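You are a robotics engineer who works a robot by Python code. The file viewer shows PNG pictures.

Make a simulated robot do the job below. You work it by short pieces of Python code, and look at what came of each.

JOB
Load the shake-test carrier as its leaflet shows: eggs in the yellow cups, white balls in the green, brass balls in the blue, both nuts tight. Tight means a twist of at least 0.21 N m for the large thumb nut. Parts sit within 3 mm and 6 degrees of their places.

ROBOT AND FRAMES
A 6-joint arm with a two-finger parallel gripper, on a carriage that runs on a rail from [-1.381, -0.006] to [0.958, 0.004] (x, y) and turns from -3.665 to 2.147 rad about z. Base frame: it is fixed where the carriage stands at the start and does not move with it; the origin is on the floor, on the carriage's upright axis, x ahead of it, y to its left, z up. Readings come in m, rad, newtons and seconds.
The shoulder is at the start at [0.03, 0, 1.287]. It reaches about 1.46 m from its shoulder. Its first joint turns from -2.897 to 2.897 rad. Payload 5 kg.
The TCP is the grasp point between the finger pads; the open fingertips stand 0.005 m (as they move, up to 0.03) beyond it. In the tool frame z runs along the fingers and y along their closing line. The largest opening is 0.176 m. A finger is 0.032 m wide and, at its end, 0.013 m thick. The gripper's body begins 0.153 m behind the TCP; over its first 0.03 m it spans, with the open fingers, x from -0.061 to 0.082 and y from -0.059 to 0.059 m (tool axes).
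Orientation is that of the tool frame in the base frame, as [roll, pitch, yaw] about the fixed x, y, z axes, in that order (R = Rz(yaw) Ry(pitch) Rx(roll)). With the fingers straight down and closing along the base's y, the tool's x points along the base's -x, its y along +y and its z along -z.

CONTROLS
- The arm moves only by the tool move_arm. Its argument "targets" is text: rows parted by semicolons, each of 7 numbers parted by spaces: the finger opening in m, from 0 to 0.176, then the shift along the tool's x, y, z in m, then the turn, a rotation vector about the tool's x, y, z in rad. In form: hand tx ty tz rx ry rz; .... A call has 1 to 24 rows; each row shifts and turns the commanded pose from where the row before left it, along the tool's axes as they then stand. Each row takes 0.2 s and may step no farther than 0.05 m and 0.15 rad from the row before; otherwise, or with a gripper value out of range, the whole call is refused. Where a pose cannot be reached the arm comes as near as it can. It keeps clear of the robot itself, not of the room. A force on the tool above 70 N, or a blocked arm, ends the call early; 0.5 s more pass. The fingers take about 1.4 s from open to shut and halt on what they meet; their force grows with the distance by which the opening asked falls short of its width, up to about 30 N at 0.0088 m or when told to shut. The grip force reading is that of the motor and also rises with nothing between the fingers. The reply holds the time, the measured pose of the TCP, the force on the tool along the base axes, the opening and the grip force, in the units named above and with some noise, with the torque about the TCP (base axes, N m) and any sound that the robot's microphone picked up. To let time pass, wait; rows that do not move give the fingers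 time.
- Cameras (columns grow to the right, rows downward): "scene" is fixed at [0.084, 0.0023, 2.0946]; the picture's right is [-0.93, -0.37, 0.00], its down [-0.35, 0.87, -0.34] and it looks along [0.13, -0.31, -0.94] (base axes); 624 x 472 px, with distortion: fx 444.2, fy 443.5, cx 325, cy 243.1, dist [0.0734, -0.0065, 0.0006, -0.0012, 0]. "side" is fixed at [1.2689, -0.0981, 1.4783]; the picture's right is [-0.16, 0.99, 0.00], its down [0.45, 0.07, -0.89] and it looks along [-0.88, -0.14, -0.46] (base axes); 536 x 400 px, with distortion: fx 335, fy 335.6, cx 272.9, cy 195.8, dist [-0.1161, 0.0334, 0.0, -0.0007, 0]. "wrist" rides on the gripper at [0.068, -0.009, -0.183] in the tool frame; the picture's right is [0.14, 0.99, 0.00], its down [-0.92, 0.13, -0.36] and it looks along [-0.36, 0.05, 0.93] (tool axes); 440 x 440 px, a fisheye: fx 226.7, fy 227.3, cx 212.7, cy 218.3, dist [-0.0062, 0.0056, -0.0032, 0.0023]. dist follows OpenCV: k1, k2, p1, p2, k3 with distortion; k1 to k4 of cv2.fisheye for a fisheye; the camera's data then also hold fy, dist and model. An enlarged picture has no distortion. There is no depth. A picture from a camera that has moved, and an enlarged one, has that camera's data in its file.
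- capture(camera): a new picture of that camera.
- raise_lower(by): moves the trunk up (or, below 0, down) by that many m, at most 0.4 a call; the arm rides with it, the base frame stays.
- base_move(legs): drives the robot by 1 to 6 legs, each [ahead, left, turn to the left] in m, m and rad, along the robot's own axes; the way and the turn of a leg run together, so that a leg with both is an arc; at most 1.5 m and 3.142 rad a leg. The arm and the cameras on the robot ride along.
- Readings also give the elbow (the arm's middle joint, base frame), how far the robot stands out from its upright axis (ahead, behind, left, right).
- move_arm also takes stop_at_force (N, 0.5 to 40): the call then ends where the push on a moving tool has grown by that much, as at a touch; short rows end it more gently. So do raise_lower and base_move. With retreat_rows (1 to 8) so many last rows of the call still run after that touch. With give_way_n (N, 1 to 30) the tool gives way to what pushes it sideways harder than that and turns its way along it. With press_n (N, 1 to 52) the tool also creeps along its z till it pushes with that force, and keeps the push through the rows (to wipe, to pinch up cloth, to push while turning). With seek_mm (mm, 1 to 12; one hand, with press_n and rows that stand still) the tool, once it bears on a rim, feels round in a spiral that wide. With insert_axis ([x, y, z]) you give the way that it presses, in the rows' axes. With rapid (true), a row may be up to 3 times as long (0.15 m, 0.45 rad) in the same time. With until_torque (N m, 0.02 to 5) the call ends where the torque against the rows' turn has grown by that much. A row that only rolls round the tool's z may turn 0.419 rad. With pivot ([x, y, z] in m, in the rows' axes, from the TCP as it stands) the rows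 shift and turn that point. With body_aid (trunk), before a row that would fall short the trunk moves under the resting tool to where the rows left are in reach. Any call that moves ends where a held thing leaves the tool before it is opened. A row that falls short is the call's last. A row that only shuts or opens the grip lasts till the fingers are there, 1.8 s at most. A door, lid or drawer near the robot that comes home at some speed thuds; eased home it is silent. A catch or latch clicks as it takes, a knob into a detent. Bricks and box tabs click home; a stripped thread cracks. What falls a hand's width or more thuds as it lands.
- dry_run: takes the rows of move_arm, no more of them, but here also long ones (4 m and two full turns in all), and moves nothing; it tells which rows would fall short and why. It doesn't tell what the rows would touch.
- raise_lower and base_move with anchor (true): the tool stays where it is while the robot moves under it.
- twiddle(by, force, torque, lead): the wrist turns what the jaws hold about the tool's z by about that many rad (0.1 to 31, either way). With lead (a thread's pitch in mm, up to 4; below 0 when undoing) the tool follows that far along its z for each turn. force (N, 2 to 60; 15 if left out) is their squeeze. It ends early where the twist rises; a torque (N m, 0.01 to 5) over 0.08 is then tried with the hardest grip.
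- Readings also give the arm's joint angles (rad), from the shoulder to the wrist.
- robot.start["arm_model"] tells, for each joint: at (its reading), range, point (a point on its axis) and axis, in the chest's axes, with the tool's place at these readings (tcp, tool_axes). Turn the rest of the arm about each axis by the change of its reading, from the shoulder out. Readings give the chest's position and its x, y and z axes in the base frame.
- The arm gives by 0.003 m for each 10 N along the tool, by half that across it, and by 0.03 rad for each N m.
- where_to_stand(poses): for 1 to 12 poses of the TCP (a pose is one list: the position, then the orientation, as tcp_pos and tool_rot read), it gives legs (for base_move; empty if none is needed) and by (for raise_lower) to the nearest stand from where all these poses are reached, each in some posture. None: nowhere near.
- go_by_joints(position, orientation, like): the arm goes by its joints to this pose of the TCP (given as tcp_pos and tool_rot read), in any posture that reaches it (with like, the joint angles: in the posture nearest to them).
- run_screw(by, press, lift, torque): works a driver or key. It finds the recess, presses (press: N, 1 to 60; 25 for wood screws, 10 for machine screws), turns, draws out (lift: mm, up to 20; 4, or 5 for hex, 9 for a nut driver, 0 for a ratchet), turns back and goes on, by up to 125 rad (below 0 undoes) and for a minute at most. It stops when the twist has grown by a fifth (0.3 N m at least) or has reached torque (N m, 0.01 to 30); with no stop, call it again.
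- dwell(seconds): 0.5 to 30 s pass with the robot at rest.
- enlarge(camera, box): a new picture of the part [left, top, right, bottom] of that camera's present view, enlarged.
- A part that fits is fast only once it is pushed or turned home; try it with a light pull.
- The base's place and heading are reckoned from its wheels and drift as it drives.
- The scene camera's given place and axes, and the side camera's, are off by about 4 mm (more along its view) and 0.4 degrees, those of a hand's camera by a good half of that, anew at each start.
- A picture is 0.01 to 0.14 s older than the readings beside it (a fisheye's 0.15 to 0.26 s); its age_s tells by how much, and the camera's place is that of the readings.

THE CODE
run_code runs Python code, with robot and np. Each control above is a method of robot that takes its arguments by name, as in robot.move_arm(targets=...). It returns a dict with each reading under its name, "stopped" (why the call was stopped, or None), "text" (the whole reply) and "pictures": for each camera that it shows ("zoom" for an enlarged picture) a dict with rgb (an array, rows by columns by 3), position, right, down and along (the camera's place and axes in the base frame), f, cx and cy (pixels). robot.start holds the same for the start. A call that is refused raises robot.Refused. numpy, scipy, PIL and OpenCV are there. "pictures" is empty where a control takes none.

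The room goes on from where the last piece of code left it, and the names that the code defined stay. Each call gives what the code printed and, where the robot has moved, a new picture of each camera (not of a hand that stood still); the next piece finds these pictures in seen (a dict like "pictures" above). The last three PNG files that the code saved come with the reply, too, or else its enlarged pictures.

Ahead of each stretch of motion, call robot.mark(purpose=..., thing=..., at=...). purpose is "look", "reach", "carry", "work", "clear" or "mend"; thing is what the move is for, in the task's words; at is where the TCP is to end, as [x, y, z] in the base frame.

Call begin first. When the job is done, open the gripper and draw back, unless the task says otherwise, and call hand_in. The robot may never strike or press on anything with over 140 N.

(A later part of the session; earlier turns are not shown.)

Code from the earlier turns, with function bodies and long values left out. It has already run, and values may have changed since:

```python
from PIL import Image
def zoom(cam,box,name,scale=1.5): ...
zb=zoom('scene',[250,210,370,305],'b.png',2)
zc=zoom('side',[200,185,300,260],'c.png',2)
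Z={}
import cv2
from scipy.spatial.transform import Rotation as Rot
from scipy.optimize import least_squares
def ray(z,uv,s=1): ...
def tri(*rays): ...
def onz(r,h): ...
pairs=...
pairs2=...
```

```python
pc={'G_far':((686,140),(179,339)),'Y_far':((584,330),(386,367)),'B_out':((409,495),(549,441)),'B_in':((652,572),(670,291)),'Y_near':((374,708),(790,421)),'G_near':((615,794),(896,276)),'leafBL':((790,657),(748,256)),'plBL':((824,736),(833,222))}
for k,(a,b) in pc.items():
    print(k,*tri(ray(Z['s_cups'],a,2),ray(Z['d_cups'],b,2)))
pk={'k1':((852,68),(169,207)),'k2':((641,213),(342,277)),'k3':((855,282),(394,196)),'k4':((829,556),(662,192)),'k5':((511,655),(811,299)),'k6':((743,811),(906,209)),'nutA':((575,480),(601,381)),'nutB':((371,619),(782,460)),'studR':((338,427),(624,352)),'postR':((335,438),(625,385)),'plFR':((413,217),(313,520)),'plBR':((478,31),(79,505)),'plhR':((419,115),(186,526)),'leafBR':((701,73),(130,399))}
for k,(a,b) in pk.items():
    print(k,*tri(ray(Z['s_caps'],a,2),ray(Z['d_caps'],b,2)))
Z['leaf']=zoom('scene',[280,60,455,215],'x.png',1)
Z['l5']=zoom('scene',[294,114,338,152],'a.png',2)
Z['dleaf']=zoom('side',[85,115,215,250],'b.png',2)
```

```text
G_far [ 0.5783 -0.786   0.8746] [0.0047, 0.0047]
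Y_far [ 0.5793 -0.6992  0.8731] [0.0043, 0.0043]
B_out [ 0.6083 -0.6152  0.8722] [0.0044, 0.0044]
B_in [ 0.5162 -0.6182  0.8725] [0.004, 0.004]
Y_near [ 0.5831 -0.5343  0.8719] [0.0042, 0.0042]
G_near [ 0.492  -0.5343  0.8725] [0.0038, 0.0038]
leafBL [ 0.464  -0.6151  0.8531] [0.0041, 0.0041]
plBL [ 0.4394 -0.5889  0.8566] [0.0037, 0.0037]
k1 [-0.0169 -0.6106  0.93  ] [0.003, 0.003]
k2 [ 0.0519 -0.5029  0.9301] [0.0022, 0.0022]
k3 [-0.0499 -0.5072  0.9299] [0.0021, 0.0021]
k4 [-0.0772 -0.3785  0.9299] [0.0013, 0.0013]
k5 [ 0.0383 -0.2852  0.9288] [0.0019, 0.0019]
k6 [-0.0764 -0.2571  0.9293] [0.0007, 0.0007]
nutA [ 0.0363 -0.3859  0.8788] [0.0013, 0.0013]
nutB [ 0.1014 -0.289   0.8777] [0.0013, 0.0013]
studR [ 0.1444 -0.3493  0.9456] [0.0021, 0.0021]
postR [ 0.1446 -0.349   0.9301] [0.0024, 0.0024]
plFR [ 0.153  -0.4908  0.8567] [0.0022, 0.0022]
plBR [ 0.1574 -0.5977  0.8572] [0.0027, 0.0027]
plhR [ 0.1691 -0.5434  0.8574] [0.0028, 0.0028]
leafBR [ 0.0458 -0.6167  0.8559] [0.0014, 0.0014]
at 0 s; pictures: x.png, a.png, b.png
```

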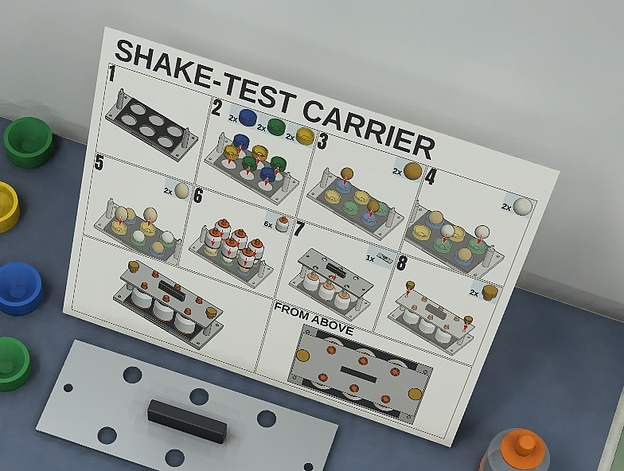

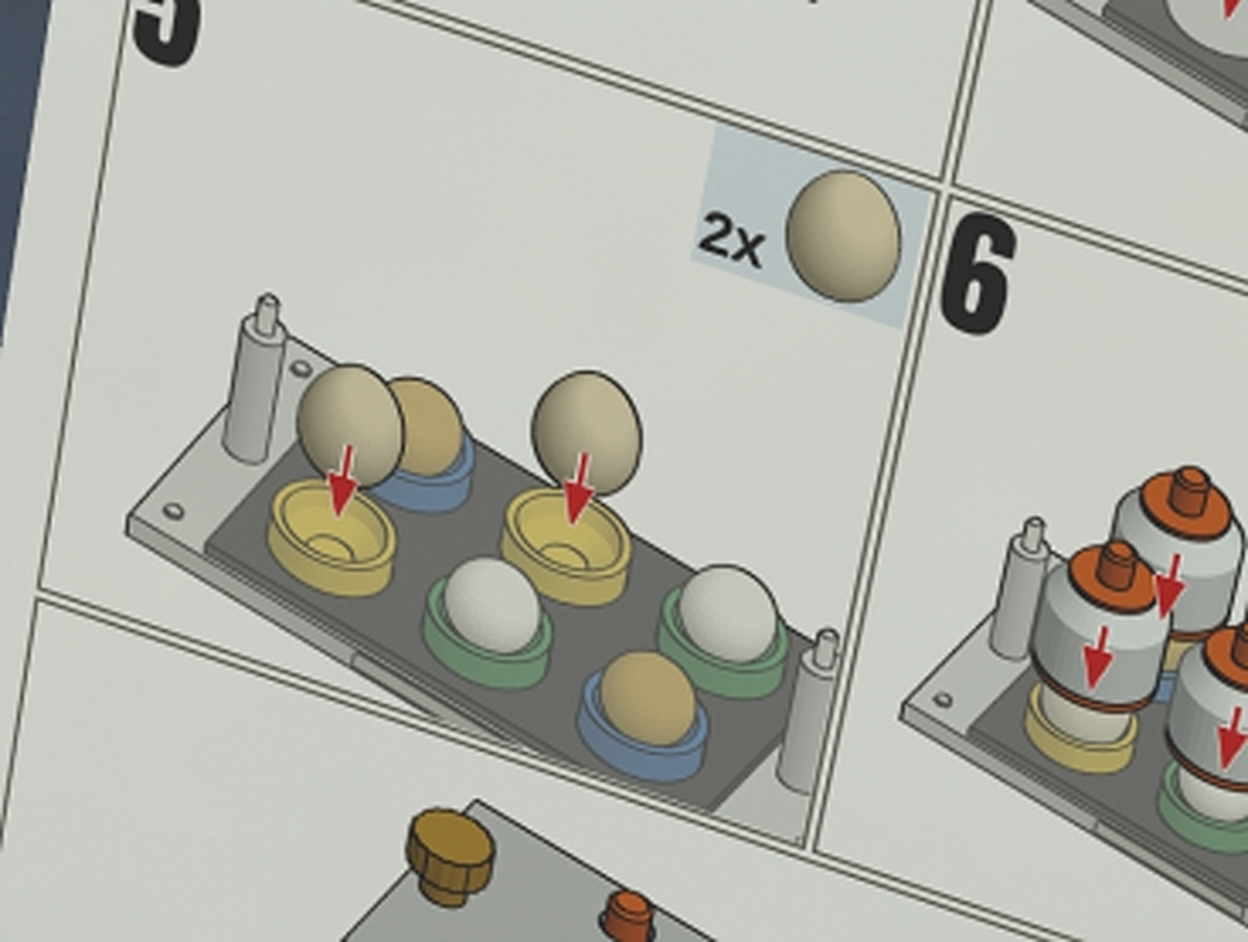

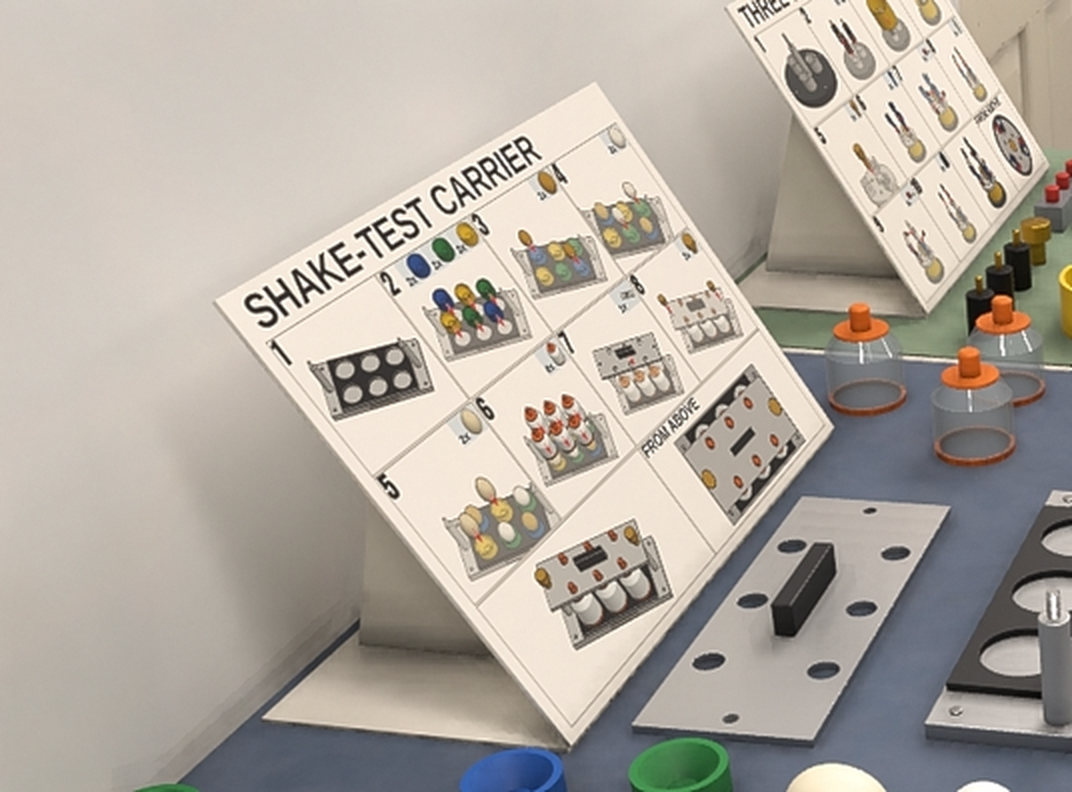

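```python
cs={'TL':((105,26),(214,302)),'TR':((560,171),(595,82)),'BR':((452,447),(833,428)),'BL':((63,313),(567,746))}
L={}
for k,(a,b) in cs.items():
    L[k],e=tri(ray(Z['leaf'],a,1),ray(Z['dleaf'],b,2)); print(k,L[k],e)
def proj(z,P,s=1):
    P=np.atleast_2d(P)-np.array(z['position'])
    c=np.stack([P@z['right'],P@z['down'],P@z['along']],1)
    if z.get('model')=='fisheye':
        r=np.hypot(c[:,0],c[:,1]); th=np.arctan2(r,c[:,2]); k=z['dist']
        td=th*(1+k[0]*th**2+k[1]*th**4+k[2]*th**6+k[3]*th**8)
        uv=np.stack([z['f']*td*c[:,0]/r+z['cx'],z['fy']*td*c[:,1]/r+z['cy']],1)
    elif z.get('model')=='radial':
        K=np.array([[z['f'],0,z['cx']],[0,z['fy'],z['cy']],[0,0,1.]])
        uv=cv2.projectPoints(c,np.zeros(3),np.zeros(3),K,np.array(z['dist']))[0][:,0]
    else:
        uv=np.stack([z['f']*c[:,0]/c[:,2]+z['cx'],z.get('fy',z['f'])*c[:,1]/c[:,2]+z['cy']],1)
    return (uv+0.5)*s-0.5
ex=(L['TR']-L['TL']);ex/=np.linalg.norm(ex);ey=L['BL']-L['TL'];ey-=ex*(ex@ey);ey/=np.linalg.norm(ey)
aa,bb=np.meshgrid(np.arange(0.02,0.14,0.0001),np.arange(0.115,0.215,0.0001))
P=L['TL']+aa.reshape(-1,1)*ex+bb.reshape(-1,1)*ey
uv=proj(Z['l5'],P).astype(np.float32)
im=cv2.remap(Z['l5']['rgb'],uv[:,0].reshape(aa.shape),uv[:,1].reshape(aa.shape),cv2.INTER_CUBIC)
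Image.fromarray(im).save('a.png')
Z['d_egg']=zoom('side',[172,240,222,286],'b.png',2)
Z['s_egg']=zoom('scene',[208,178,262,218],'c.png',2)
```

```text
TL [ 0.4655 -0.7631  1.1147] [0.0036, 0.0036]
TR [ 0.0473 -0.7645  1.1163] [0.0022, 0.0022]
BR [ 0.044  -0.6173  0.8555] [0.0024, 0.0024]
BL [ 0.4639 -0.615   0.855 ] [0.0054, 0.0054]
at 0 s; pictures: a.png, b.png, c.png
```

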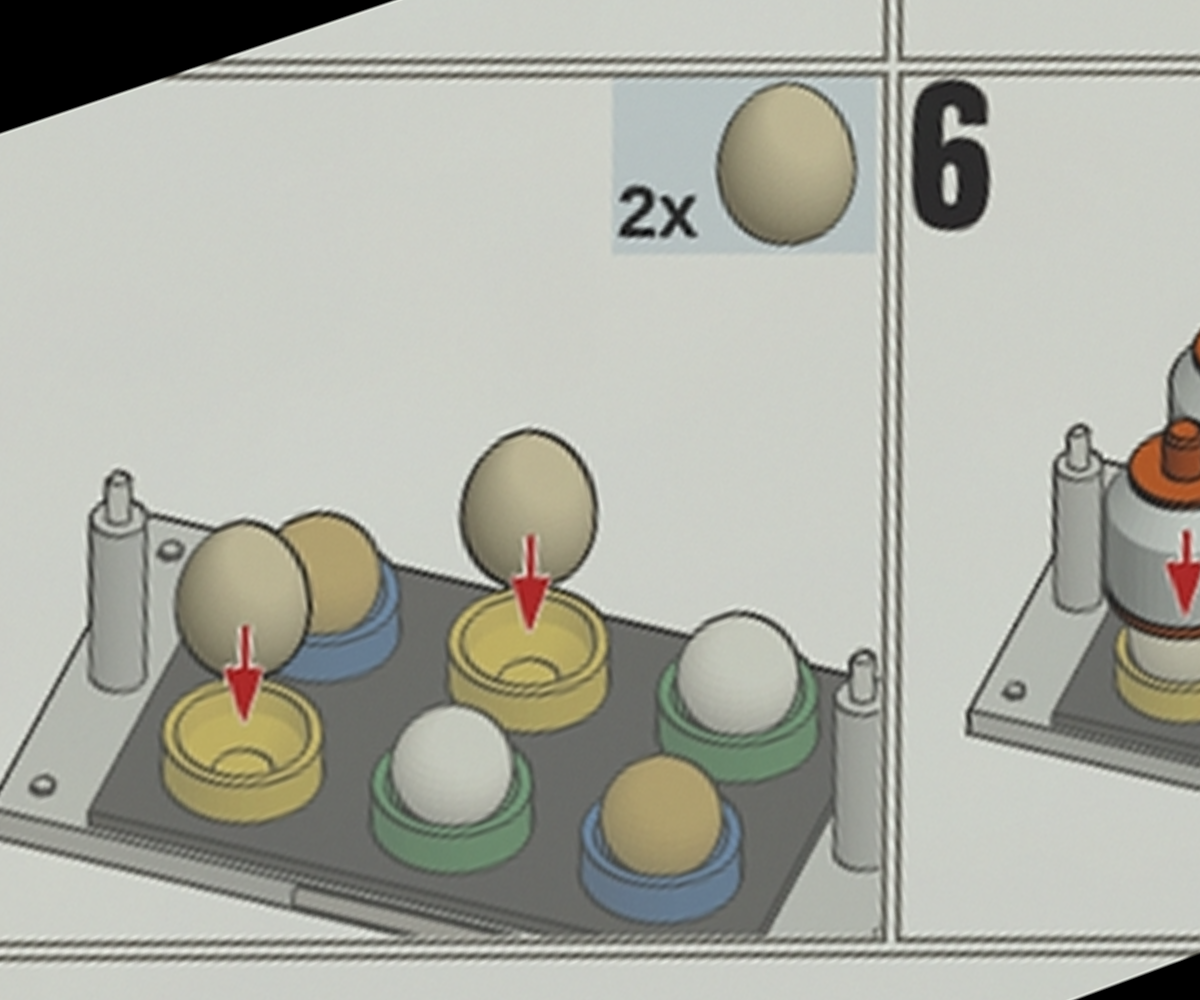

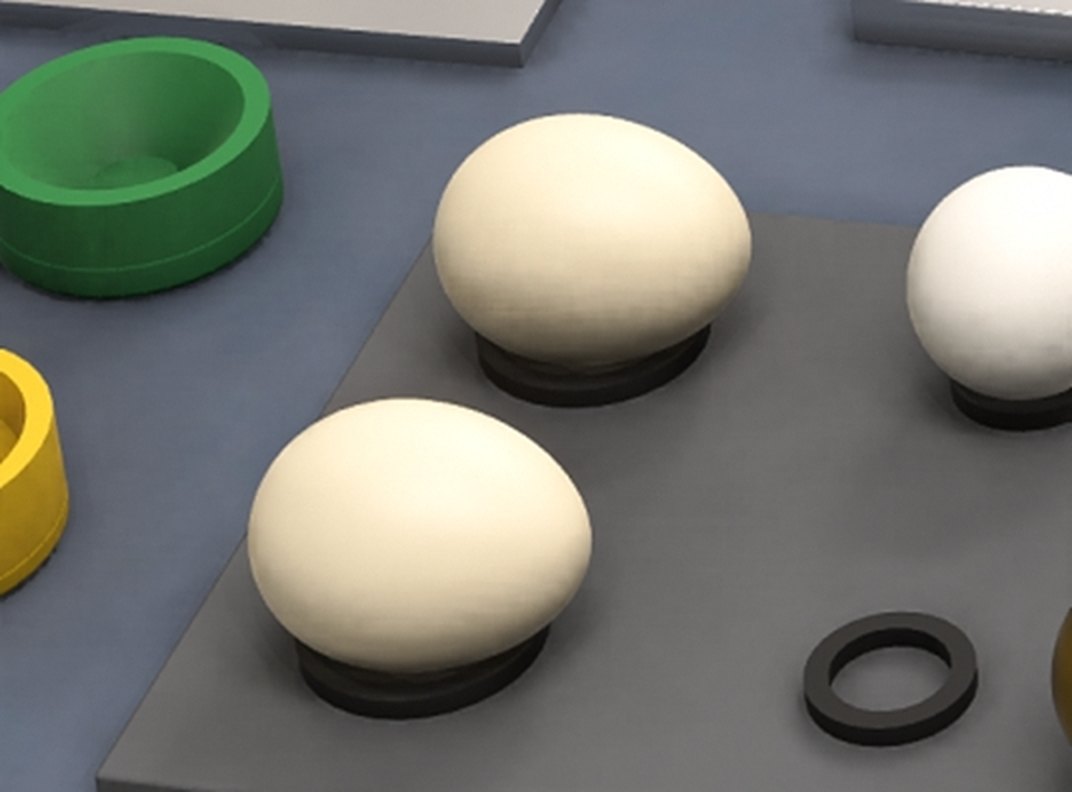

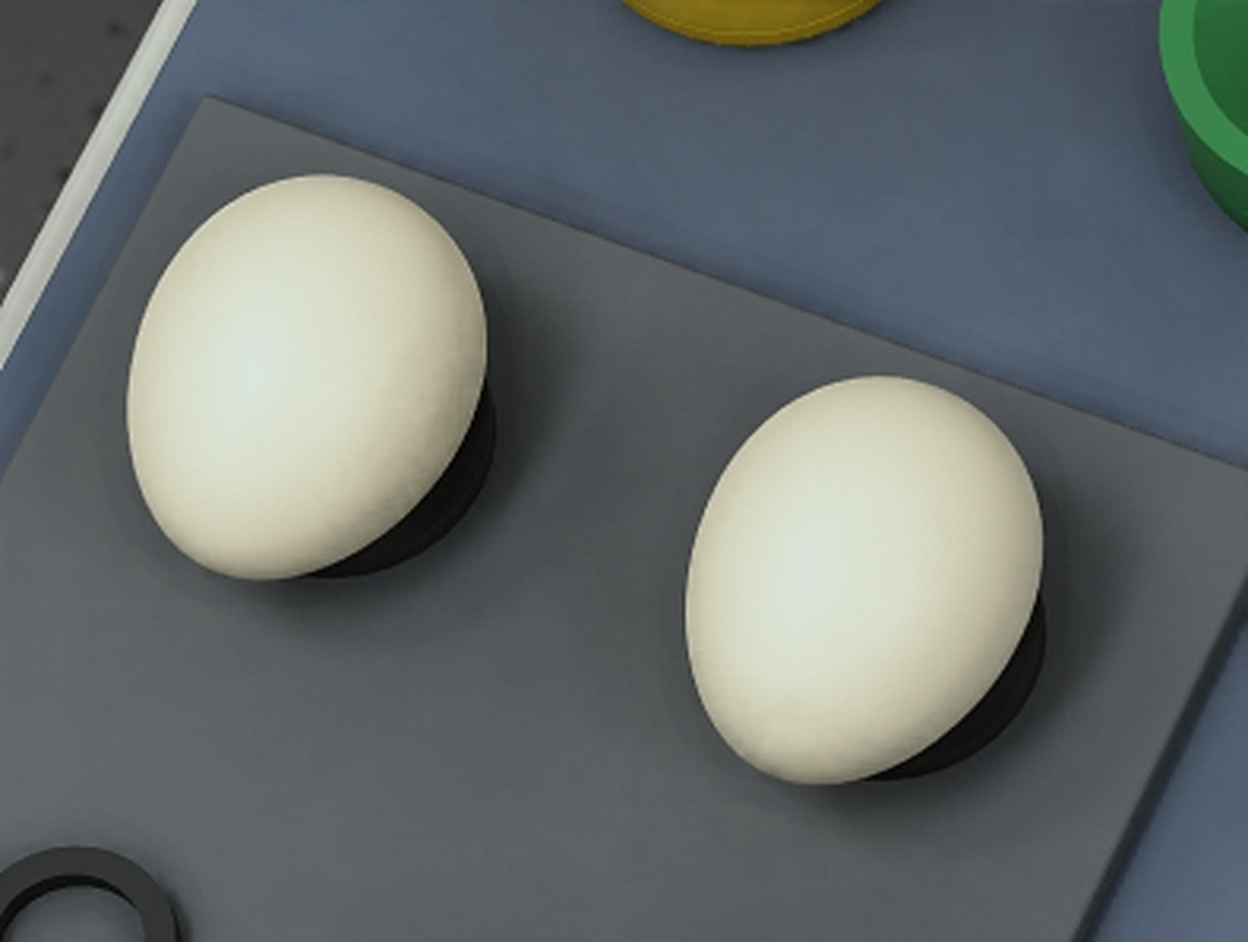

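```python
g=cv2.cvtColor(im,cv2.COLOR_RGB2GRAY).astype(np.float32)
from scipy.ndimage import map_coordinates, gaussian_filter
for c in [(787,164),(529,510)]:
    pts=[]
    for t in np.radians(np.arange(0,360,5)):
        rr=np.arange(55,95,0.25); v=map_coordinates(gaussian_filter(g,1.5),[c[1]+rr*np.sin(t),c[0]+rr*np.cos(t)],order=1)
        r_=rr[np.argmin(v)]; pts.append((c[0]+r_*np.cos(t),c[1]+r_*np.sin(t)))
    pts=np.array(pts)
    def f(p):
        x=(pts[:,0]-p[0]);y=-(pts[:,1]-p[1])/p[3]
        return (np.hypot(x/(p[2]*(1-p[4]*y)),y)-1)*70
    s=least_squares(f,[c[0],c[1],68,80,0],loss='cauchy',f_scale=0.7);print(s.x)
Z['d_grip']=zoom('side',[400,20,536,200],'a.png',2)
w=robot.capture(camera='wrist')['pictures']['wrist']
Image.fromarray(w['rgb']).resize((1100,1100),Image.LANCZOS).save('b.png')
```

```text
[786.6542 162.7153  67.2524  79.4595   0.0721]
[529.0933 509.5226  66.0837  77.7235   0.0647]
at 0 s; pictures: a.png, b.png
```

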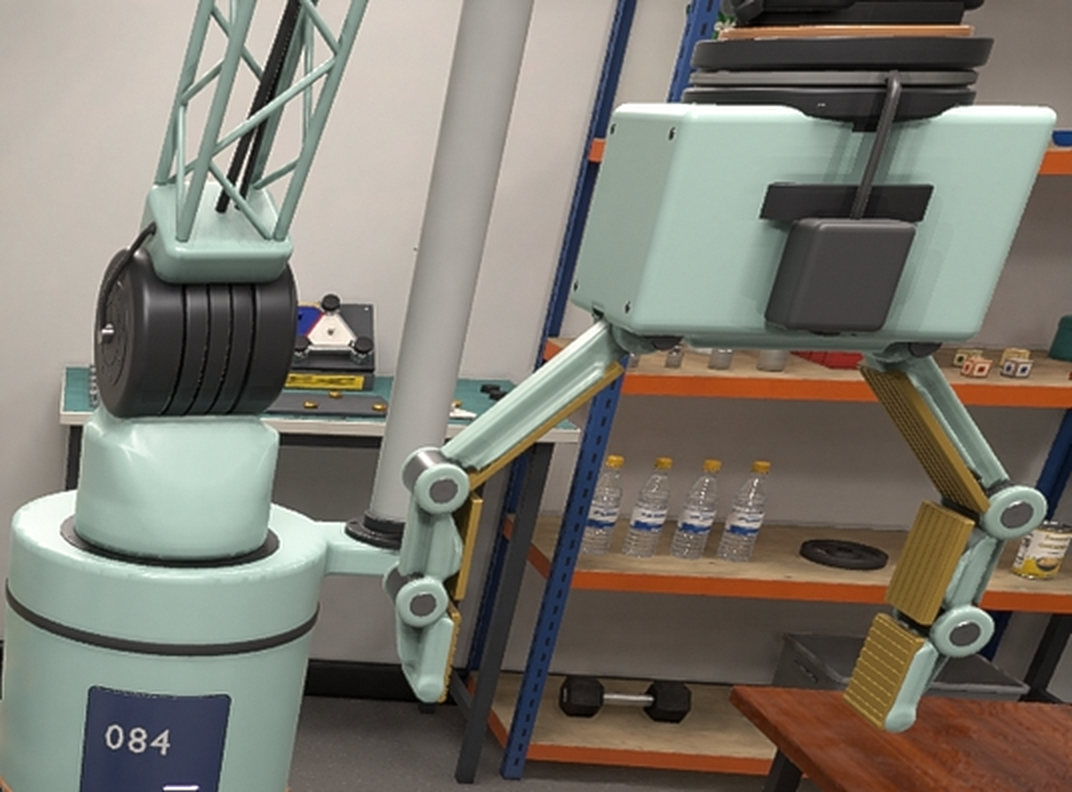

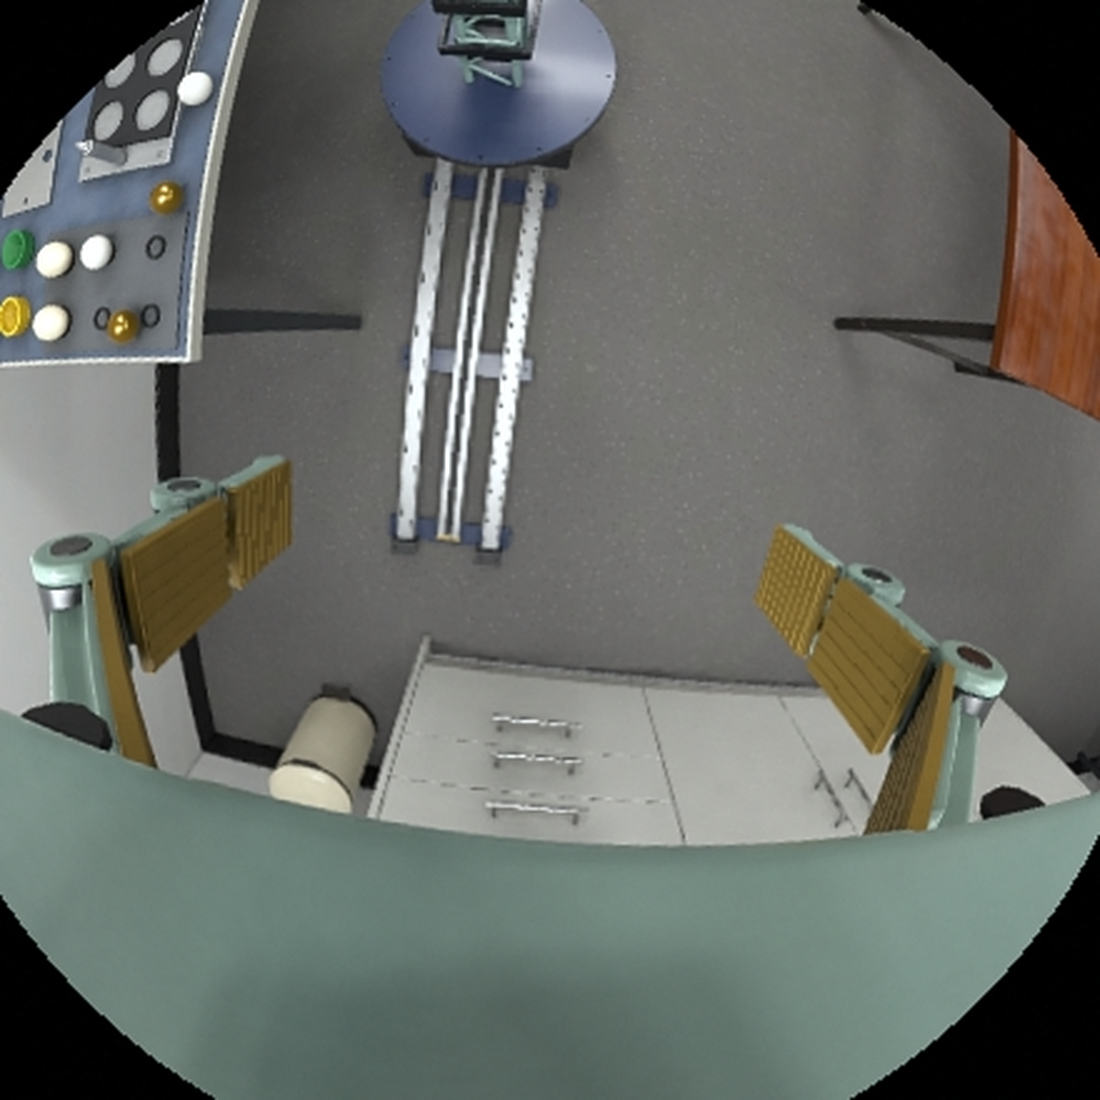

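```python
for i in range(4):
    r=robot.capture(camera='wrist')
    w=r['pictures']['wrist']
    print(r['text'], [k for k in r.keys()], w['position'],w['right'],w['along'])
print(repr(robot.start['tcp_pos']),repr(robot.start['tool_rot']),repr(w['position'][0]))
sc=robot.start['pictures']['scene']; sd=robot.start['pictures']['side']
Z['s_wall']=zoom('scene',[10,70,290,250],'a.png',2)
Z['d_wall']=zoom('side',[0,100,300,400],'b.png',2)
import inspect
print([m for m in dir(robot) if not m.startswith('_')])
```

```text
taken ['stopped', 'text', 'taken', 'pictures'] [0.5956 0.154  1.4197] [-0.1376  0.9905 -0.0003] [ 0.3595  0.0496 -0.9318]
taken ['stopped', 'text', 'taken', 'pictures'] [0.5956 0.154  1.4197] [-0.1376  0.9905 -0.0003] [ 0.3595  0.0496 -0.9318]
taken ['stopped', 'text', 'taken', 'pictures'] [0.5956 0.154  1.4197] [-0.1376  0.9905 -0.0003] [ 0.3595  0.0496 -0.9318]
taken ['stopped', 'text', 'taken', 'pictures'] [0.5956 0.154  1.4197] [-0.1376  0.9905 -0.0003] [ 0.3595  0.0496 -0.9318]
[0.6639, 0.1646, 1.2351] [-3.141, 0.0, 3.141] np.float64(0.5956)
['Refused', 'start']
at 0 s; pictures: a.png, b.png
```

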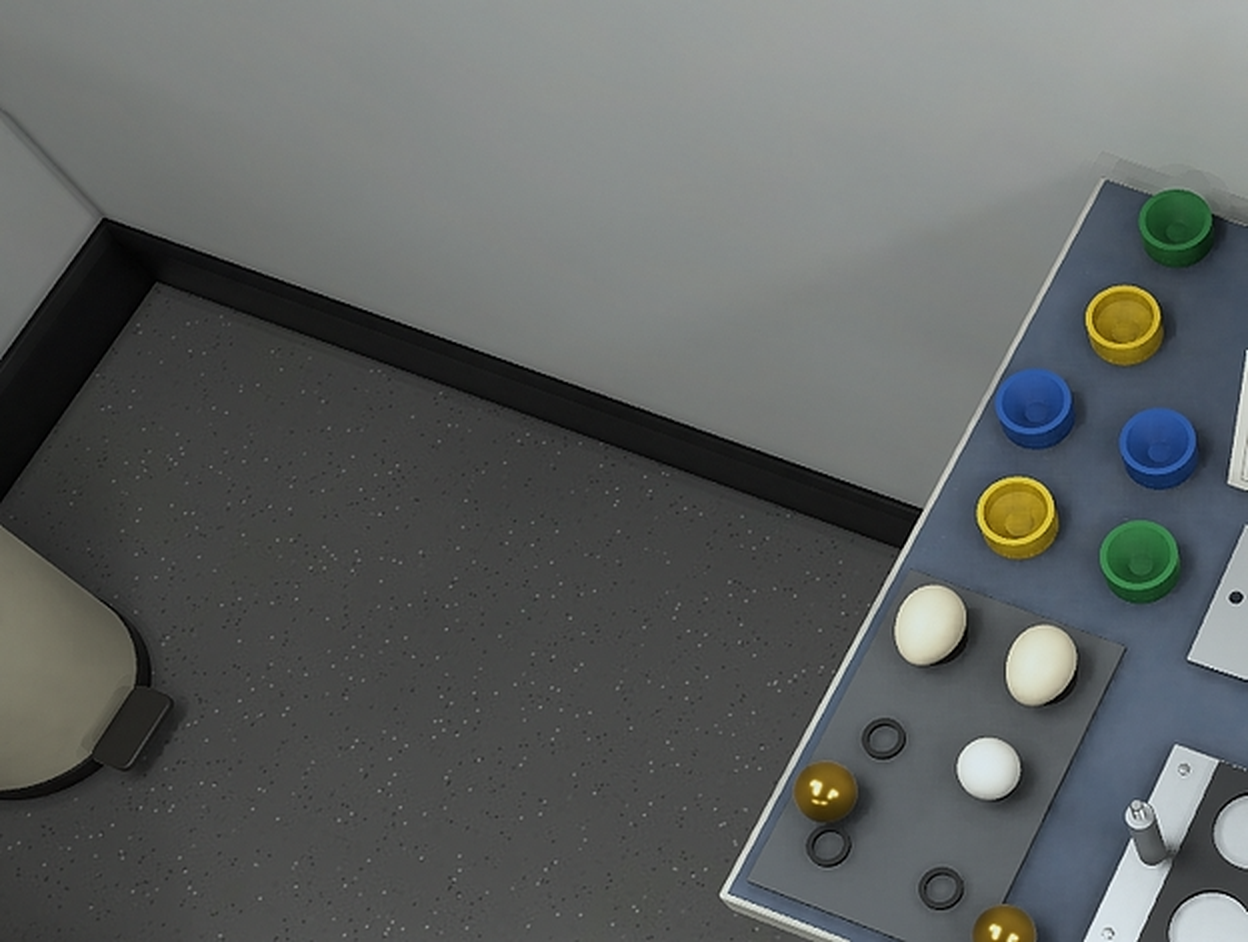

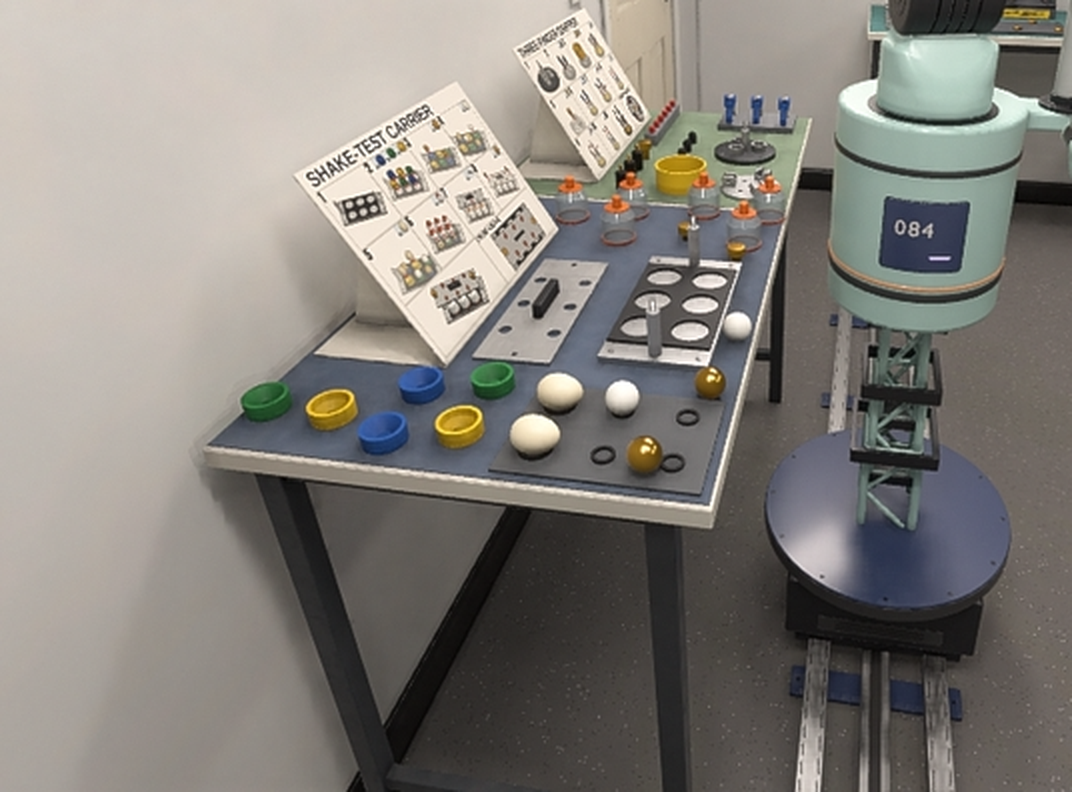

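```python
print(onz(ray(Z['s_wall'],(158,283),2),0),onz(ray(Z['s_wall'],(895,548),2),0),onz(ray(Z['s_wall'],(1104,180),2),0.852))
print(tri(ray(Z['s_wall'],(1105,180),2),ray(Z['d_wall'],(207,445),2)))
AM=robot.start['arm_model']
CH=np.array(robot.start['chest position'])
def fk(q,ch=None):
    ch=CH if ch is None else ch
    R=np.eye(3);t=np.zeros(3);pts=[]
    for i in range(7):
        a=np.array(AM['axis'][i]);p=np.array(AM['point'][i])
        pts.append(R@p+t+ch)
        if np.linalg.norm(a)<0.5: continue
        Ri=Rot.from_rotvec(a/np.linalg.norm(a)*(q[i]-AM['at'][i])).as_matrix()
        t=R@(p-Ri@p)+t;R=R@Ri
    return R@np.array(AM['tcp'])+t+ch, R@np.array(AM['tool_axes']).T, np.array(pts)
act=[0,1,3,4,5,6]
RG=np.array(AM['range'])
def ik(p,R,q0,ch=None):
    def f(x):
        q=np.zeros(7);q[act]=x
        pp,RR,_=fk(q,ch)
        return np.r_[pp-p,0.3*Rot.from_matrix(RR@R.T).as_rotvec()]
    s=least_squares(f,np.array(q0)[act])
    q=np.zeros(7);q[act]=s.x
    marg=np.minimum(q-RG[:,0],RG[:,1]-q)[act]
    return q,np.linalg.norm(s.fun),marg.min()
def Rdown(yaw_deg,tilt=0):
    # tool x points to azimuth yaw; tilt>0 leans the hand's body toward tool +x (fingers point toward -x)
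    a=np.radians(yaw_deg);x=np.array([np.cos(a),np.sin(a),0]);z=np.array([0,0,-1.])
    R=np.stack([x,np.cross(z,x),z],1)
    return R@Rot.from_rotvec([0,-np.radians(tilt),0]).as_matrix()
q0=np.array(robot.start['joint angles'])
print(fk(q0)[:2])
for n,p in {'Gfar':(0.578,-0.786,0.89),'Gnear':(0.492,-0.534,0.89),'hFR':(0.2,-0.313,0.9),'hFR_hi':(0.2,-0.313,1.05),'k6':(-0.076,-0.257,0.95),'k6hi':(-0.076,-0.257,1.05),'k5':(0.038,-0.285,0.95),'k5hi':(0.038,-0.285,1.05),'nutB':(0.101,-0.289,0.9),'studR':(0.144,-0.349,0.98),'k4':(-0.077,-0.378,0.95),'k1':(-0.017,-0.61,0.95),'w2':(0.328,-0.249,0.89)}.items():
    az=np.arctan2(p[1],p[0]-0.03)
    qq=q0.copy();qq[0]=-az;qq[6]=0
    print(n,*ik(np.array(p),Rdown(90),qq))
```

```text
[ 2.0248 -0.804   0.    ] [ 1.0437 -0.8142  0.    ] [ 0.6475 -0.8072  0.852 ]
(array([ 0.6495, -0.8132,  0.8518]), [0.0048, 0.0048])
(array([0.6636, 0.1653, 1.2363]), array([[-1.    , -0.    ,  0.0006],
       [ 0.    ,  1.    ,  0.0001],
       [-0.0006,  0.0001, -1.    ]]))
Gfar [ 0.9618  1.1131  0.      1.2714 -0.      0.7571  0.609 ] 4.233644487541996e-13 0.94643599725706
Gnear [ 0.8574  0.8878  0.      1.972  -0.0002  0.2818  0.7135] 3.255553688398956e-11 0.5936600474008484
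hFR [ 1.0729  0.8633  0.      2.7339  0.0002 -0.4556  0.4976] 4.723709231253478e-13 -0.1683022662564384
hFR_hi [ 1.0729  0.445   0.      2.7155  0.0037 -0.0189  0.4942] 2.1315502601689284e-10 -0.14983937351665766
k6 [ 1.9612  0.8213  0.      2.9196  0.0002 -0.5993 -0.3906] 2.3447814710194906e-11 -0.35397648219329314
k6hi [ 1.9612  0.4469  0.      2.8819  0.0004 -0.1872 -0.3909] 4.720636397238403e-10 -0.31623476620640867
k5 [ 1.5421  0.8078  0.      2.9025  0.0002 -0.5687  0.0285] 6.074034821059779e-10 -0.33685662339591227
k5hi [ 1.5421  0.4447  0.      2.8661  0.0005 -0.1693  0.0282] 4.488727390147876e-10 -0.3005013016767317
nutB [ 1.3293  0.9464  0.      2.8621  0.0002 -0.6669  0.2413] 7.02250591536501e-14 -0.296478583427064
studR [ 1.2547  0.6379  0.      2.7172  0.0004 -0.2136  0.3157] 3.2491762290960836e-09 -0.15159037782643248
k4 [ 1.8461  0.7085  0.      2.6643  0.0004 -0.2312 -0.2757] 6.194914473868879e-10 -0.0986479032182821
k1 [ 1.6474  0.744   0.      2.1947 -0.0003  0.2028 -0.0763] 6.441584906623848e-10 0.37090946146492865
w2 [ 0.6959  0.8613  0.      2.6623  0.0002 -0.382   0.8746] 6.991428408955332e-15 -0.09671728410846159
at 0 s; pictures: none, as the robot has not moved
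```

```python
def zraw(cam,box):
    z=robot.enlarge(camera=cam,box=[int(round(b)) for b in box])['pictures']['zoom']; z=dict(z); z['cam']=cam
    for k in ['position','right','down','along']: z[k]=np.array(z[k],float)
    return z
def rays(z,uv):
    uv=np.atleast_2d(uv).astype(float)
    if z.get('model')=='fisheye':
        K=np.array([[z['f'],0,z['cx']],[0,z['fy'],z['cy']],[0,0,1.]])
        xy=cv2.fisheye.undistortPoints(uv[:,None],K,np.array(z['dist']))[:,0]
    elif z.get('model')=='radial':
        K=np.array([[z['f'],0,z['cx']],[0,z['fy'],z['cy']],[0,0,1.]])
        xy=cv2.undistortPoints(uv[:,None],K,np.array(z['dist']))[:,0]
    else: xy=np.stack([(uv[:,0]-z['cx'])/z['f'],(uv[:,1]-z['cy'])/z.get('fy',z['f'])],1)
    d=xy[:,:1]*z['right']+xy[:,1:]*z['down']+z['along']
    return d/np.linalg.norm(d,axis=1)[:,None]
def curve(z,kind,c,R,ts,n=None):
    c=np.array(c,float)
    if kind=='c':
        n=np.array([0,0,1.]) if n is None else n
        a=np.array([1.,0,0]);a=a-n*(a@n);a/=np.linalg.norm(a);b=np.cross(n,a)
        return c+R*(np.cos(ts)[:,None]*a+np.sin(ts)[:,None]*b)
    v=c-z['position'];D=np.linalg.norm(v);v/=D
    a=np.cross(v,[0,0,1.]);a/=np.linalg.norm(a);b=np.cross(v,a)
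    return c-v*R*R/D+R*np.sqrt(1-R*R/D/D)*(np.cos(ts)[:,None]*a+np.sin(ts)[:,None]*b)
def edges(z,uv,nr,w,thr=3,sg=0.8,pol=0):
    key='_g%g'%sg
    if key not in z: z[key]=gaussian_filter(z['rgb'].astype(np.float32),(sg,sg,0))
    I=z[key];H,W=I.shape[:2]
    s=np.arange(-w-0.5,w+0.51,0.25)
    P=uv[:,None]+s[None,:,None]*nr[:,None]
    ok=(P[:,:,0].min(1)>1)&(P[:,:,0].max(1)<W-2)&(P[:,:,1].min(1)>1)&(P[:,:,1].max(1)<H-2)
    V=np.stack([map_coordinates(I[:,:,k],[P[:,:,1],P[:,:,0]],order=1,mode='nearest') for k in range(3)],2)
    D=V[:,4:]-V[:,:-4]
    G=np.linalg.norm(D,axis=2)/np.sqrt(3);ss=s[2:-2]
    if pol: G=G*(np.sign(D.sum(2))==pol)
    i=G.argmax(1);n=np.arange(len(uv));ok&=(i>0)&(i<len(ss)-1)&(G[n,i]>thr)
    Wt=np.clip(G-0.6*G[n,i][:,None],0,None)*(np.abs(ss[None]-ss[i][:,None])<1.6)
    off=(Wt*ss).sum(1)/(Wt.sum(1)+1e-9)
    return uv+off[:,None]*nr,ok
def resid(kind,o,d,c,R,n=None):
    if kind=='c':
        n=np.array([0,0,1.]) if n is None else n
        dn=d@n
        p=o+d*(((c-o)@n)/dn)[:,None]-c; r=np.linalg.norm(p,axis=1); u=p/r[:,None]
        return (r-R)/np.sqrt(1+((d*u).sum(1)/dn)**2)
    return np.linalg.norm(np.cross(c-o,d),axis=1)-R
def fit(z,kind,c,R,ws=(8,4,2.5,2),freeR=True,N=90,arc=None,thr=3,pol=0,n=None,freez=False):
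    c=np.array(c,float);ts=np.linspace(0,2*np.pi,N,endpoint=False) if arc is None else np.radians(np.linspace(arc[0],arc[1],N))
    for w in ws:
        uv=proj(z,curve(z,kind,c,R,ts,n));nr=proj(z,curve(z,kind,c,R*1.01,ts,n))-uv
        tg=proj(z,curve(z,kind,c,R,ts+1e-3,n))-uv;tg/=np.linalg.norm(tg,axis=1)[:,None]
        nr-=tg*(nr*tg).sum(1)[:,None];nr/=np.linalg.norm(nr,axis=1)[:,None]
        e,ok=edges(z,uv,nr,w,thr,pol=pol)
        if ok.sum()<12: return None
        d=rays(z,e[ok]);px=np.linalg.norm(c-z['position'])/z['f']
        f=lambda p:resid(kind,z['position'],d,np.r_[p[:2],p[3] if freez else c[2]],p[2] if freeR else R,n)/px
        s=least_squares(f,np.r_[c[:2],R,c[2]],loss='cauchy',f_scale=0.5,x_scale=1e-3)
        c=np.r_[s.x[:2],s.x[3] if freez else c[2]];R=s.x[2] if freeR else R
    inl=np.abs(s.fun)<0.9
    z.setdefault('_draw',[]).append(e[ok][inl])
    return dict(c=c,R=R,d=d[inl],n=int(inl.sum()),rms=float(np.sqrt(np.mean(s.fun[inl]**2))),px=px,kind=kind)
def show(zs,name,s=2,cols=2,extra=None):
    if isinstance(zs,dict): zs=[zs]
    ims=[]
    for z in zs:
        im=cv2.resize(np.ascontiguousarray(z['rgb']),None,fx=s,fy=s,interpolation=cv2.INTER_CUBIC)
        for e in z.get('_draw',[]):
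            for u,v in e: cv2.circle(im,(int(round((u+.5)*s-.5)),int(round((v+.5)*s-.5))),1,(255,0,0),-1)
        ims.append(im)
    H=max(i.shape[0] for i in ims);W=max(i.shape[1] for i in ims);cols=min(cols,len(ims));rows=-(-len(ims)//cols)
    out=np.zeros((H*rows,W*cols,3),np.uint8)
    for k,i in enumerate(ims): out[k//cols*H:k//cols*H+i.shape[0],k%cols*W:k%cols*W+i.shape[1]]=i
    Image.fromarray(out).save(name)
# rough relative correction of the two fixed cameras from the hand-picked points
PP=[]
for zs,zd,pr in [('s_car','d_car',pairs),('s_balls','d_balls',pairs2),('s_cups','d_cups',pc),('s_caps','d_caps',pk)]:
    for k,(a,b) in pr.items(): PP.append((k,ray(Z[zs],a,2),ray(Z[zd],b,2)))
def f(x):
    out=[]
    for k,(o1,d1),(o2,d2) in PP:
        d1=Rot.from_rotvec(x[3:6]).apply(d1);d2=Rot.from_rotvec(x[9:12]).apply(d2);n=np.cross(d1,d2);n/=np.linalg.norm(n)
        out.append((o1+x[:3]-o2-x[6:9])@n/0.0005)
    return np.r_[out,x[:3]/0.004,x[3:6]/0.005,x[6:9]/0.004,x[9:]/0.005]
s=least_squares(f,np.zeros(12),loss='soft_l1');print(s.x,np.std(s.fun[:-12]))
COR={'scene':s.x[:6],'side':s.x[6:]}
def cor(z,x=None):
    x=COR[z['cam']] if x is None else x
    z=dict(z);R=Rot.from_rotvec(x[3:]);z['raw']={k:z[k] for k in ['position','right','down','along']}
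    z['position']=z['position']+x[:3]
    for k in ['right','down','along']: z[k]=R.apply(z[k])
    return z
W0={}
for k,(o1,d1),(o2,d2) in PP:
    x=s.x;W0[k],e=tri((o1+x[:3],Rot.from_rotvec(x[3:6]).apply(d1)),(o2+x[6:9],Rot.from_rotvec(x[9:]).apply(d2)));print(k,W0[k],e[0])
```

```text
[ 0.0014 -0.0013  0.0024 -0.001  -0.0019 -0.007  -0.0014  0.0013 -0.0024 -0.0006 -0.0044  0.0021] 1.019041585296602
cFL [ 0.4181 -0.2766  0.8559] 0.0001
cBL [ 0.4185 -0.4258  0.8566] 0.0001
cBR [ 0.1294 -0.4277  0.8548] 0.0003
cFR [ 0.1284 -0.2787  0.8547] 0.0
boltFL [ 0.4059 -0.2918  0.858 ] 0.0001
boltBL [ 0.4064 -0.4116  0.8584] 0.0
boltBR [ 0.142  -0.413   0.8567] 0.0
boltFR [ 0.1415 -0.2928  0.8567] 0.0001
studL [ 0.4016 -0.3514  0.941 ] 0.0003
white [ 0.3312 -0.2527  0.8647] 0.0001
nut [ 0.1025 -0.292   0.8704] 0.0003
hFL [ 0.3458 -0.3161  0.8617] 0.0
hFM [ 0.2737 -0.3163  0.8615] 0.0001
hFR [ 0.2015 -0.3163  0.8612] 0.0001
hBM [ 0.274  -0.3882  0.8615] 0.0
hBR [ 0.2017 -0.3887  0.8609] 0.0
egg1 [ 0.599  -0.4397  0.8717] 0.0001
egg2 [ 0.5189 -0.4401  0.8714] 0.0001
w1 [ 0.5191 -0.3612  0.8722] 0.0001
br1 [ 0.61   -0.3089  0.8709] 0.0001
br2 [ 0.4639 -0.2645  0.8654] 0.0002
w2 [ 0.3316 -0.2526  0.8644] 0.0002
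ringA [ 0.5992 -0.361   0.854 ] 0.0001
ringB [ 0.599  -0.2807  0.8541] 0.0001
ringC [ 0.5191 -0.2812  0.8535] 0.0003
matFL [ 0.6377 -0.2411  0.8508] 0.0001
matBL [ 0.6389 -0.4804  0.8494] 0.0
matFR [ 0.4794 -0.2421  0.8494] 0.0002
tabcorner [ 0.6475 -0.2301  0.8449] 0.0
plFL [ 0.4376 -0.4866  0.8508] 0.0
plh [ 0.4253 -0.5409  0.8512] 0.0
G_far [ 0.5783 -0.7935  0.8688] 0.0004
Y_far [ 0.5799 -0.7058  0.8678] 0.0
B_out [ 0.6095 -0.621   0.8676] 0.0
B_in [ 0.5171 -0.6238  0.8674] 0.0001
Y_near [ 0.5848 -0.5393  0.8677] 0.0001
G_near [ 0.4936 -0.5392  0.8677] 0.0002
leafBL [ 0.4649 -0.6206  0.8476] 0.0002
plBL [ 0.4404 -0.5941  0.851 ] 0.0001
k1 [-0.0189 -0.6159  0.9213] 0.0009
k2 [ 0.0513 -0.5074  0.9222] 0.0
k3 [-0.0514 -0.5118  0.9211] 0.0003
k4 [-0.0779 -0.3821  0.9212] 0.0001
k5 [ 0.0394 -0.2883  0.9213] 0.0004
k6 [-0.0762 -0.2599  0.9208] 0.0002
nutA [ 0.0367 -0.3896  0.8709] 0.0005
nutB [ 0.103  -0.2921  0.8707] 0.0005
studR [ 0.1457 -0.3528  0.939 ] 0.0001
postR [ 0.146  -0.3525  0.9234] 0.0002
plFR [ 0.1535 -0.4953  0.8495] 0.0003
plBR [ 0.157  -0.6029  0.8496] 0.0
plhR [ 0.1692 -0.5482  0.8501] 0.0001
leafBR [ 0.0445 -0.6221  0.8474] 0.001
at 0 s; pictures: none, as the robot has not moved
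```

```python
groups=[['cFL','cBL','cBR','cFR'],['boltFL','boltBL','boltBR','boltFR'],['studL','studR'],['hFL','hFM','hFR','hBM','hBR'],['G_far','Y_far','B_out','B_in','Y_near','G_near'],['k1','k2','k3','k4','k5','k6'],['plFL','plh','plBL','plFR','plBR','plhR'],['ringA','ringB','ringC'],['matFL','matBL','matFR']]
def f2(x):
    W={k:tri((o1+x[:3],Rot.from_rotvec(x[3:6]).apply(d1)),(o2+x[6:9],Rot.from_rotvec(x[9:]).apply(d2)))[0] for k,(o1,d1),(o2,d2) in PP}
    o=[]
    for g_ in groups:
        zz=np.array([W[k][2] for k in g_]);o+=list((zz-zz.mean())/0.0003)
    f2.W=W
    return np.r_[f(x),o]
s=least_squares(f2,s.x,loss='soft_l1');print(s.x);f2(s.x);W0=f2.W
COR={'scene':s.x[:6],'side':s.x[6:]}
for k in ['hFL','hBR','cFL','studL','postR','k2','G_near','br1','br2','w1','w2','egg1','nutA','plh','tabcorner','matFL']: print(k,W0[k])
def boxat(cam,P,half):
    full={'scene':sc,'side':sd}[cam] if isinstance(cam,str) else cam
    u,v=proj(full,P)[0];H,Wd=full['rgb'].shape[:2]
    return [max(0,u-half),max(0,v-half*H/Wd),min(Wd,u+half),min(H,v+half*H/Wd)]
SV=[cor(zraw('scene',boxat('scene',p,50))) for p in [(0.33,-0.35,0.87),(0.21,-0.35,0.87),(0.55,-0.55,0.87),(0.56,-0.72,0.87),(0.54,-0.34,0.87),(0.36,-0.54,0.86),(0.23,-0.54,0.86),(0.0,-0.55,0.9),(0.02,-0.34,0.9)]]
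DV=[cor(zraw('side',boxat('side',p,43))) for p in [(0.28,-0.35,0.88),(0.55,-0.56,0.87),(0.58,-0.72,0.87),(0.55,-0.35,0.87),(0.3,-0.54,0.86),(0.0,-0.53,0.89),(0.02,-0.32,0.89)]]
print([z['f'] for z in SV+DV])
W0['hBL']=W0['hFL']+W0['hBM']-W0['hFM']
FE={}
for k in ['hFL','hFM','hFR','hBL','hBM','hBR']: FE[k]=('c',W0[k],0.0275,'hole')
for k in ['G_far','Y_far','B_out','B_in','Y_near','G_near']: FE[k]=('c',W0[k],0.0262,'cup')
for k in ['br1','br2']: FE[k]=('s',W0[k],0.019,'br')
for k in ['w1','w2']: FE[k]=('s',W0[k],0.02,'w')
for k in ['nutA','nutB']: FE[k]=('c',W0[k],0.015,'nut')
for k in ['plh','plhR']: FE[k]=('c',W0[k],0.005,'plh')
for k,(kind,c,R,cl) in FE.items():
    for z in SV+DV:
        uv=proj(z,c)[0];m=R*z['f']/np.linalg.norm(c-z['position'])
        if m<uv[0]<z['rgb'].shape[1]-m and m<uv[1]<z['rgb'].shape[0]-m:
            r=fit(z,kind,c,R,ws=(3,2,1.5))
            if r: print(k,z['cam'],r['c'],round(r['R'],4),r['n'],round(r['rms'],2))
show(SV[:4],'a.png',s=1.5);show(DV[:4],'b.png',s=1.5)
```

```text
[ 0.0021 -0.0014  0.0034 -0.0007 -0.0001 -0.0061 -0.0021  0.0014 -0.0034  0.0009  0.0005  0.0019]
hFL [ 0.3438 -0.3146  0.8661]
hBR [ 0.2002 -0.3869  0.866 ]
cFL [ 0.416  -0.2751  0.86  ]
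studL [ 0.3998 -0.3499  0.9448]
postR [ 0.1449 -0.3509  0.9286]
k2 [ 0.0506 -0.5052  0.9278]
G_near [ 0.4916 -0.5371  0.8712]
br1 [ 0.6076 -0.3074  0.874 ]
br2 [ 0.4617 -0.2631  0.8692]
w1 [ 0.5169 -0.3596  0.8757]
w2 [ 0.3296 -0.2513  0.8689]
egg1 [ 0.5968 -0.4378  0.8748]
nutA [ 0.0359 -0.3877  0.8769]
plh [ 0.4234 -0.5387  0.8551]
tabcorner [ 0.6449 -0.2287  0.848 ]
matFL [ 0.6352 -0.2397  0.8538]
[2753.2, 2773.9, 2792.0, 2779.9, 2756.1, 2756.1, 2756.1, 2753.2, 2756.1, 2030.3, 1973.1, 1886.4, 2016.3, 2038.2, 2053.2, 2067.7]
hFL scene [ 0.3442 -0.3145  0.8661] 0.0265 74 0.28
hFL side [ 0.3431 -0.3148  0.8661] 0.0265 87 0.16
hFM scene [ 0.2722 -0.3148  0.8663] 0.0264 72 0.25
hFM scene [ 0.2722 -0.3148  0.8663] 0.0264 71 0.21
hFM side [ 0.2714 -0.315   0.8663] 0.0265 87 0.17
hFR scene [ 0.2001 -0.3151  0.8664] 0.0264 64 0.29
hFR side [ 0.1996 -0.3153  0.8664] 0.0265 86 0.12
hBL scene [ 0.3445 -0.3864  0.866 ] 0.0264 75 0.23
hBL scene [ 0.3444 -0.3864  0.866 ] 0.0264 74 0.25
hBL side [ 0.3434 -0.3867  0.866 ] 0.0264 54 0.14
hBM scene [ 0.2724 -0.3866  0.8663] 0.0264 72 0.23
hBM scene [ 0.2724 -0.3866  0.8663] 0.0264 72 0.24
hBM side [ 0.2716 -0.3868  0.8663] 0.0265 79 0.2
hBR scene [ 0.2004 -0.387   0.866 ] 0.0264 74 0.25
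hBR side [ 0.1993 -0.3873  0.866 ] 0.0264 85 0.2
hBR side [ 0.1995 -0.3871  0.866 ] 0.0264 87 0.18
G_far scene [ 0.5766 -0.7904  0.8718] 0.0259 90 0.11
G_far side [ 0.5775 -0.7904  0.8718] 0.0259 88 0.13
Y_far scene [ 0.5783 -0.7032  0.8709] 0.0259 90 0.11
Y_far side [ 0.5777 -0.7035  0.8709] 0.026 90 0.07
B_out scene [ 0.608  -0.6186  0.8706] 0.0259 90 0.07
B_out scene [ 0.6081 -0.6189  0.8706] 0.0259 90 0.08
B_out side [ 0.6073 -0.619   0.8706] 0.0259 90 0.08
B_out side [ 0.607  -0.6191  0.8706] 0.0259 90 0.07
B_in scene [ 0.5156 -0.6212  0.8708] 0.0259 90 0.09
B_in side [ 0.5151 -0.6216  0.8708] 0.0259 86 0.1
Y_near scene [ 0.5829 -0.537   0.8708] 0.0259 90 0.11
Y_near side [ 0.5825 -0.5373  0.8708] 0.026 90 0.09
G_near scene [ 0.4919 -0.5368  0.8712] 0.0259 90 0.09
G_near scene [ 0.4919 -0.5368  0.8712] 0.0259 90 0.09
G_near side [ 0.4921 -0.5371  0.8712] 0.0259 90 0.1
br1 scene [ 0.6075 -0.3071  0.874 ] 0.0197 90 0.32
br1 side [ 0.6076 -0.3075  0.874 ] 0.0198 81 0.27
br2 side [ 0.4623 -0.2631  0.8692] 0.0197 72 0.31
w1 scene [ 0.5169 -0.3594  0.8757] 0.0199 90 0.11
w1 side [ 0.5171 -0.3597  0.8757] 0.0198 90 0.19
w2 side [ 0.3287 -0.2515  0.8689] 0.0197 67 0.2
nutA scene [ 0.0351 -0.388   0.8769] 0.0145 90 0.3
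nutA side [ 0.0361 -0.3883  0.8769] 0.0139 75 0.35
nutA side [ 0.0359 -0.3882  0.8769] 0.0142 69 0.34
nutB scene [ 0.101  -0.2902  0.8764] 0.0145 90 0.33
nutB side [ 0.1006 -0.2906  0.8764] 0.0142 89 0.27
nutB side [ 0.1008 -0.2903  0.8764] 0.0142 90 0.29
plh scene [ 0.4234 -0.5386  0.8551] 0.0047 90 0.06
plh scene [ 0.4233 -0.5386  0.8551] 0.0047 90 0.07
plh side [ 0.4234 -0.539   0.8551] 0.0046 90 0.06
plh side [ 0.4237 -0.5386  0.8551] 0.0046 90 0.07
plhR scene [ 0.1677 -0.5456  0.8553] 0.0047 90 0.06
plhR side [ 0.1684 -0.5459  0.8553] 0.0045 90 0.06
plhR side [ 0.1686 -0.5456  0.8553] 0.0045 90 0.07
plhR side [ 0.1687 -0.5457  0.8553] 0.0045 90 0.08
at 0 s; pictures: a.png, b.png
```

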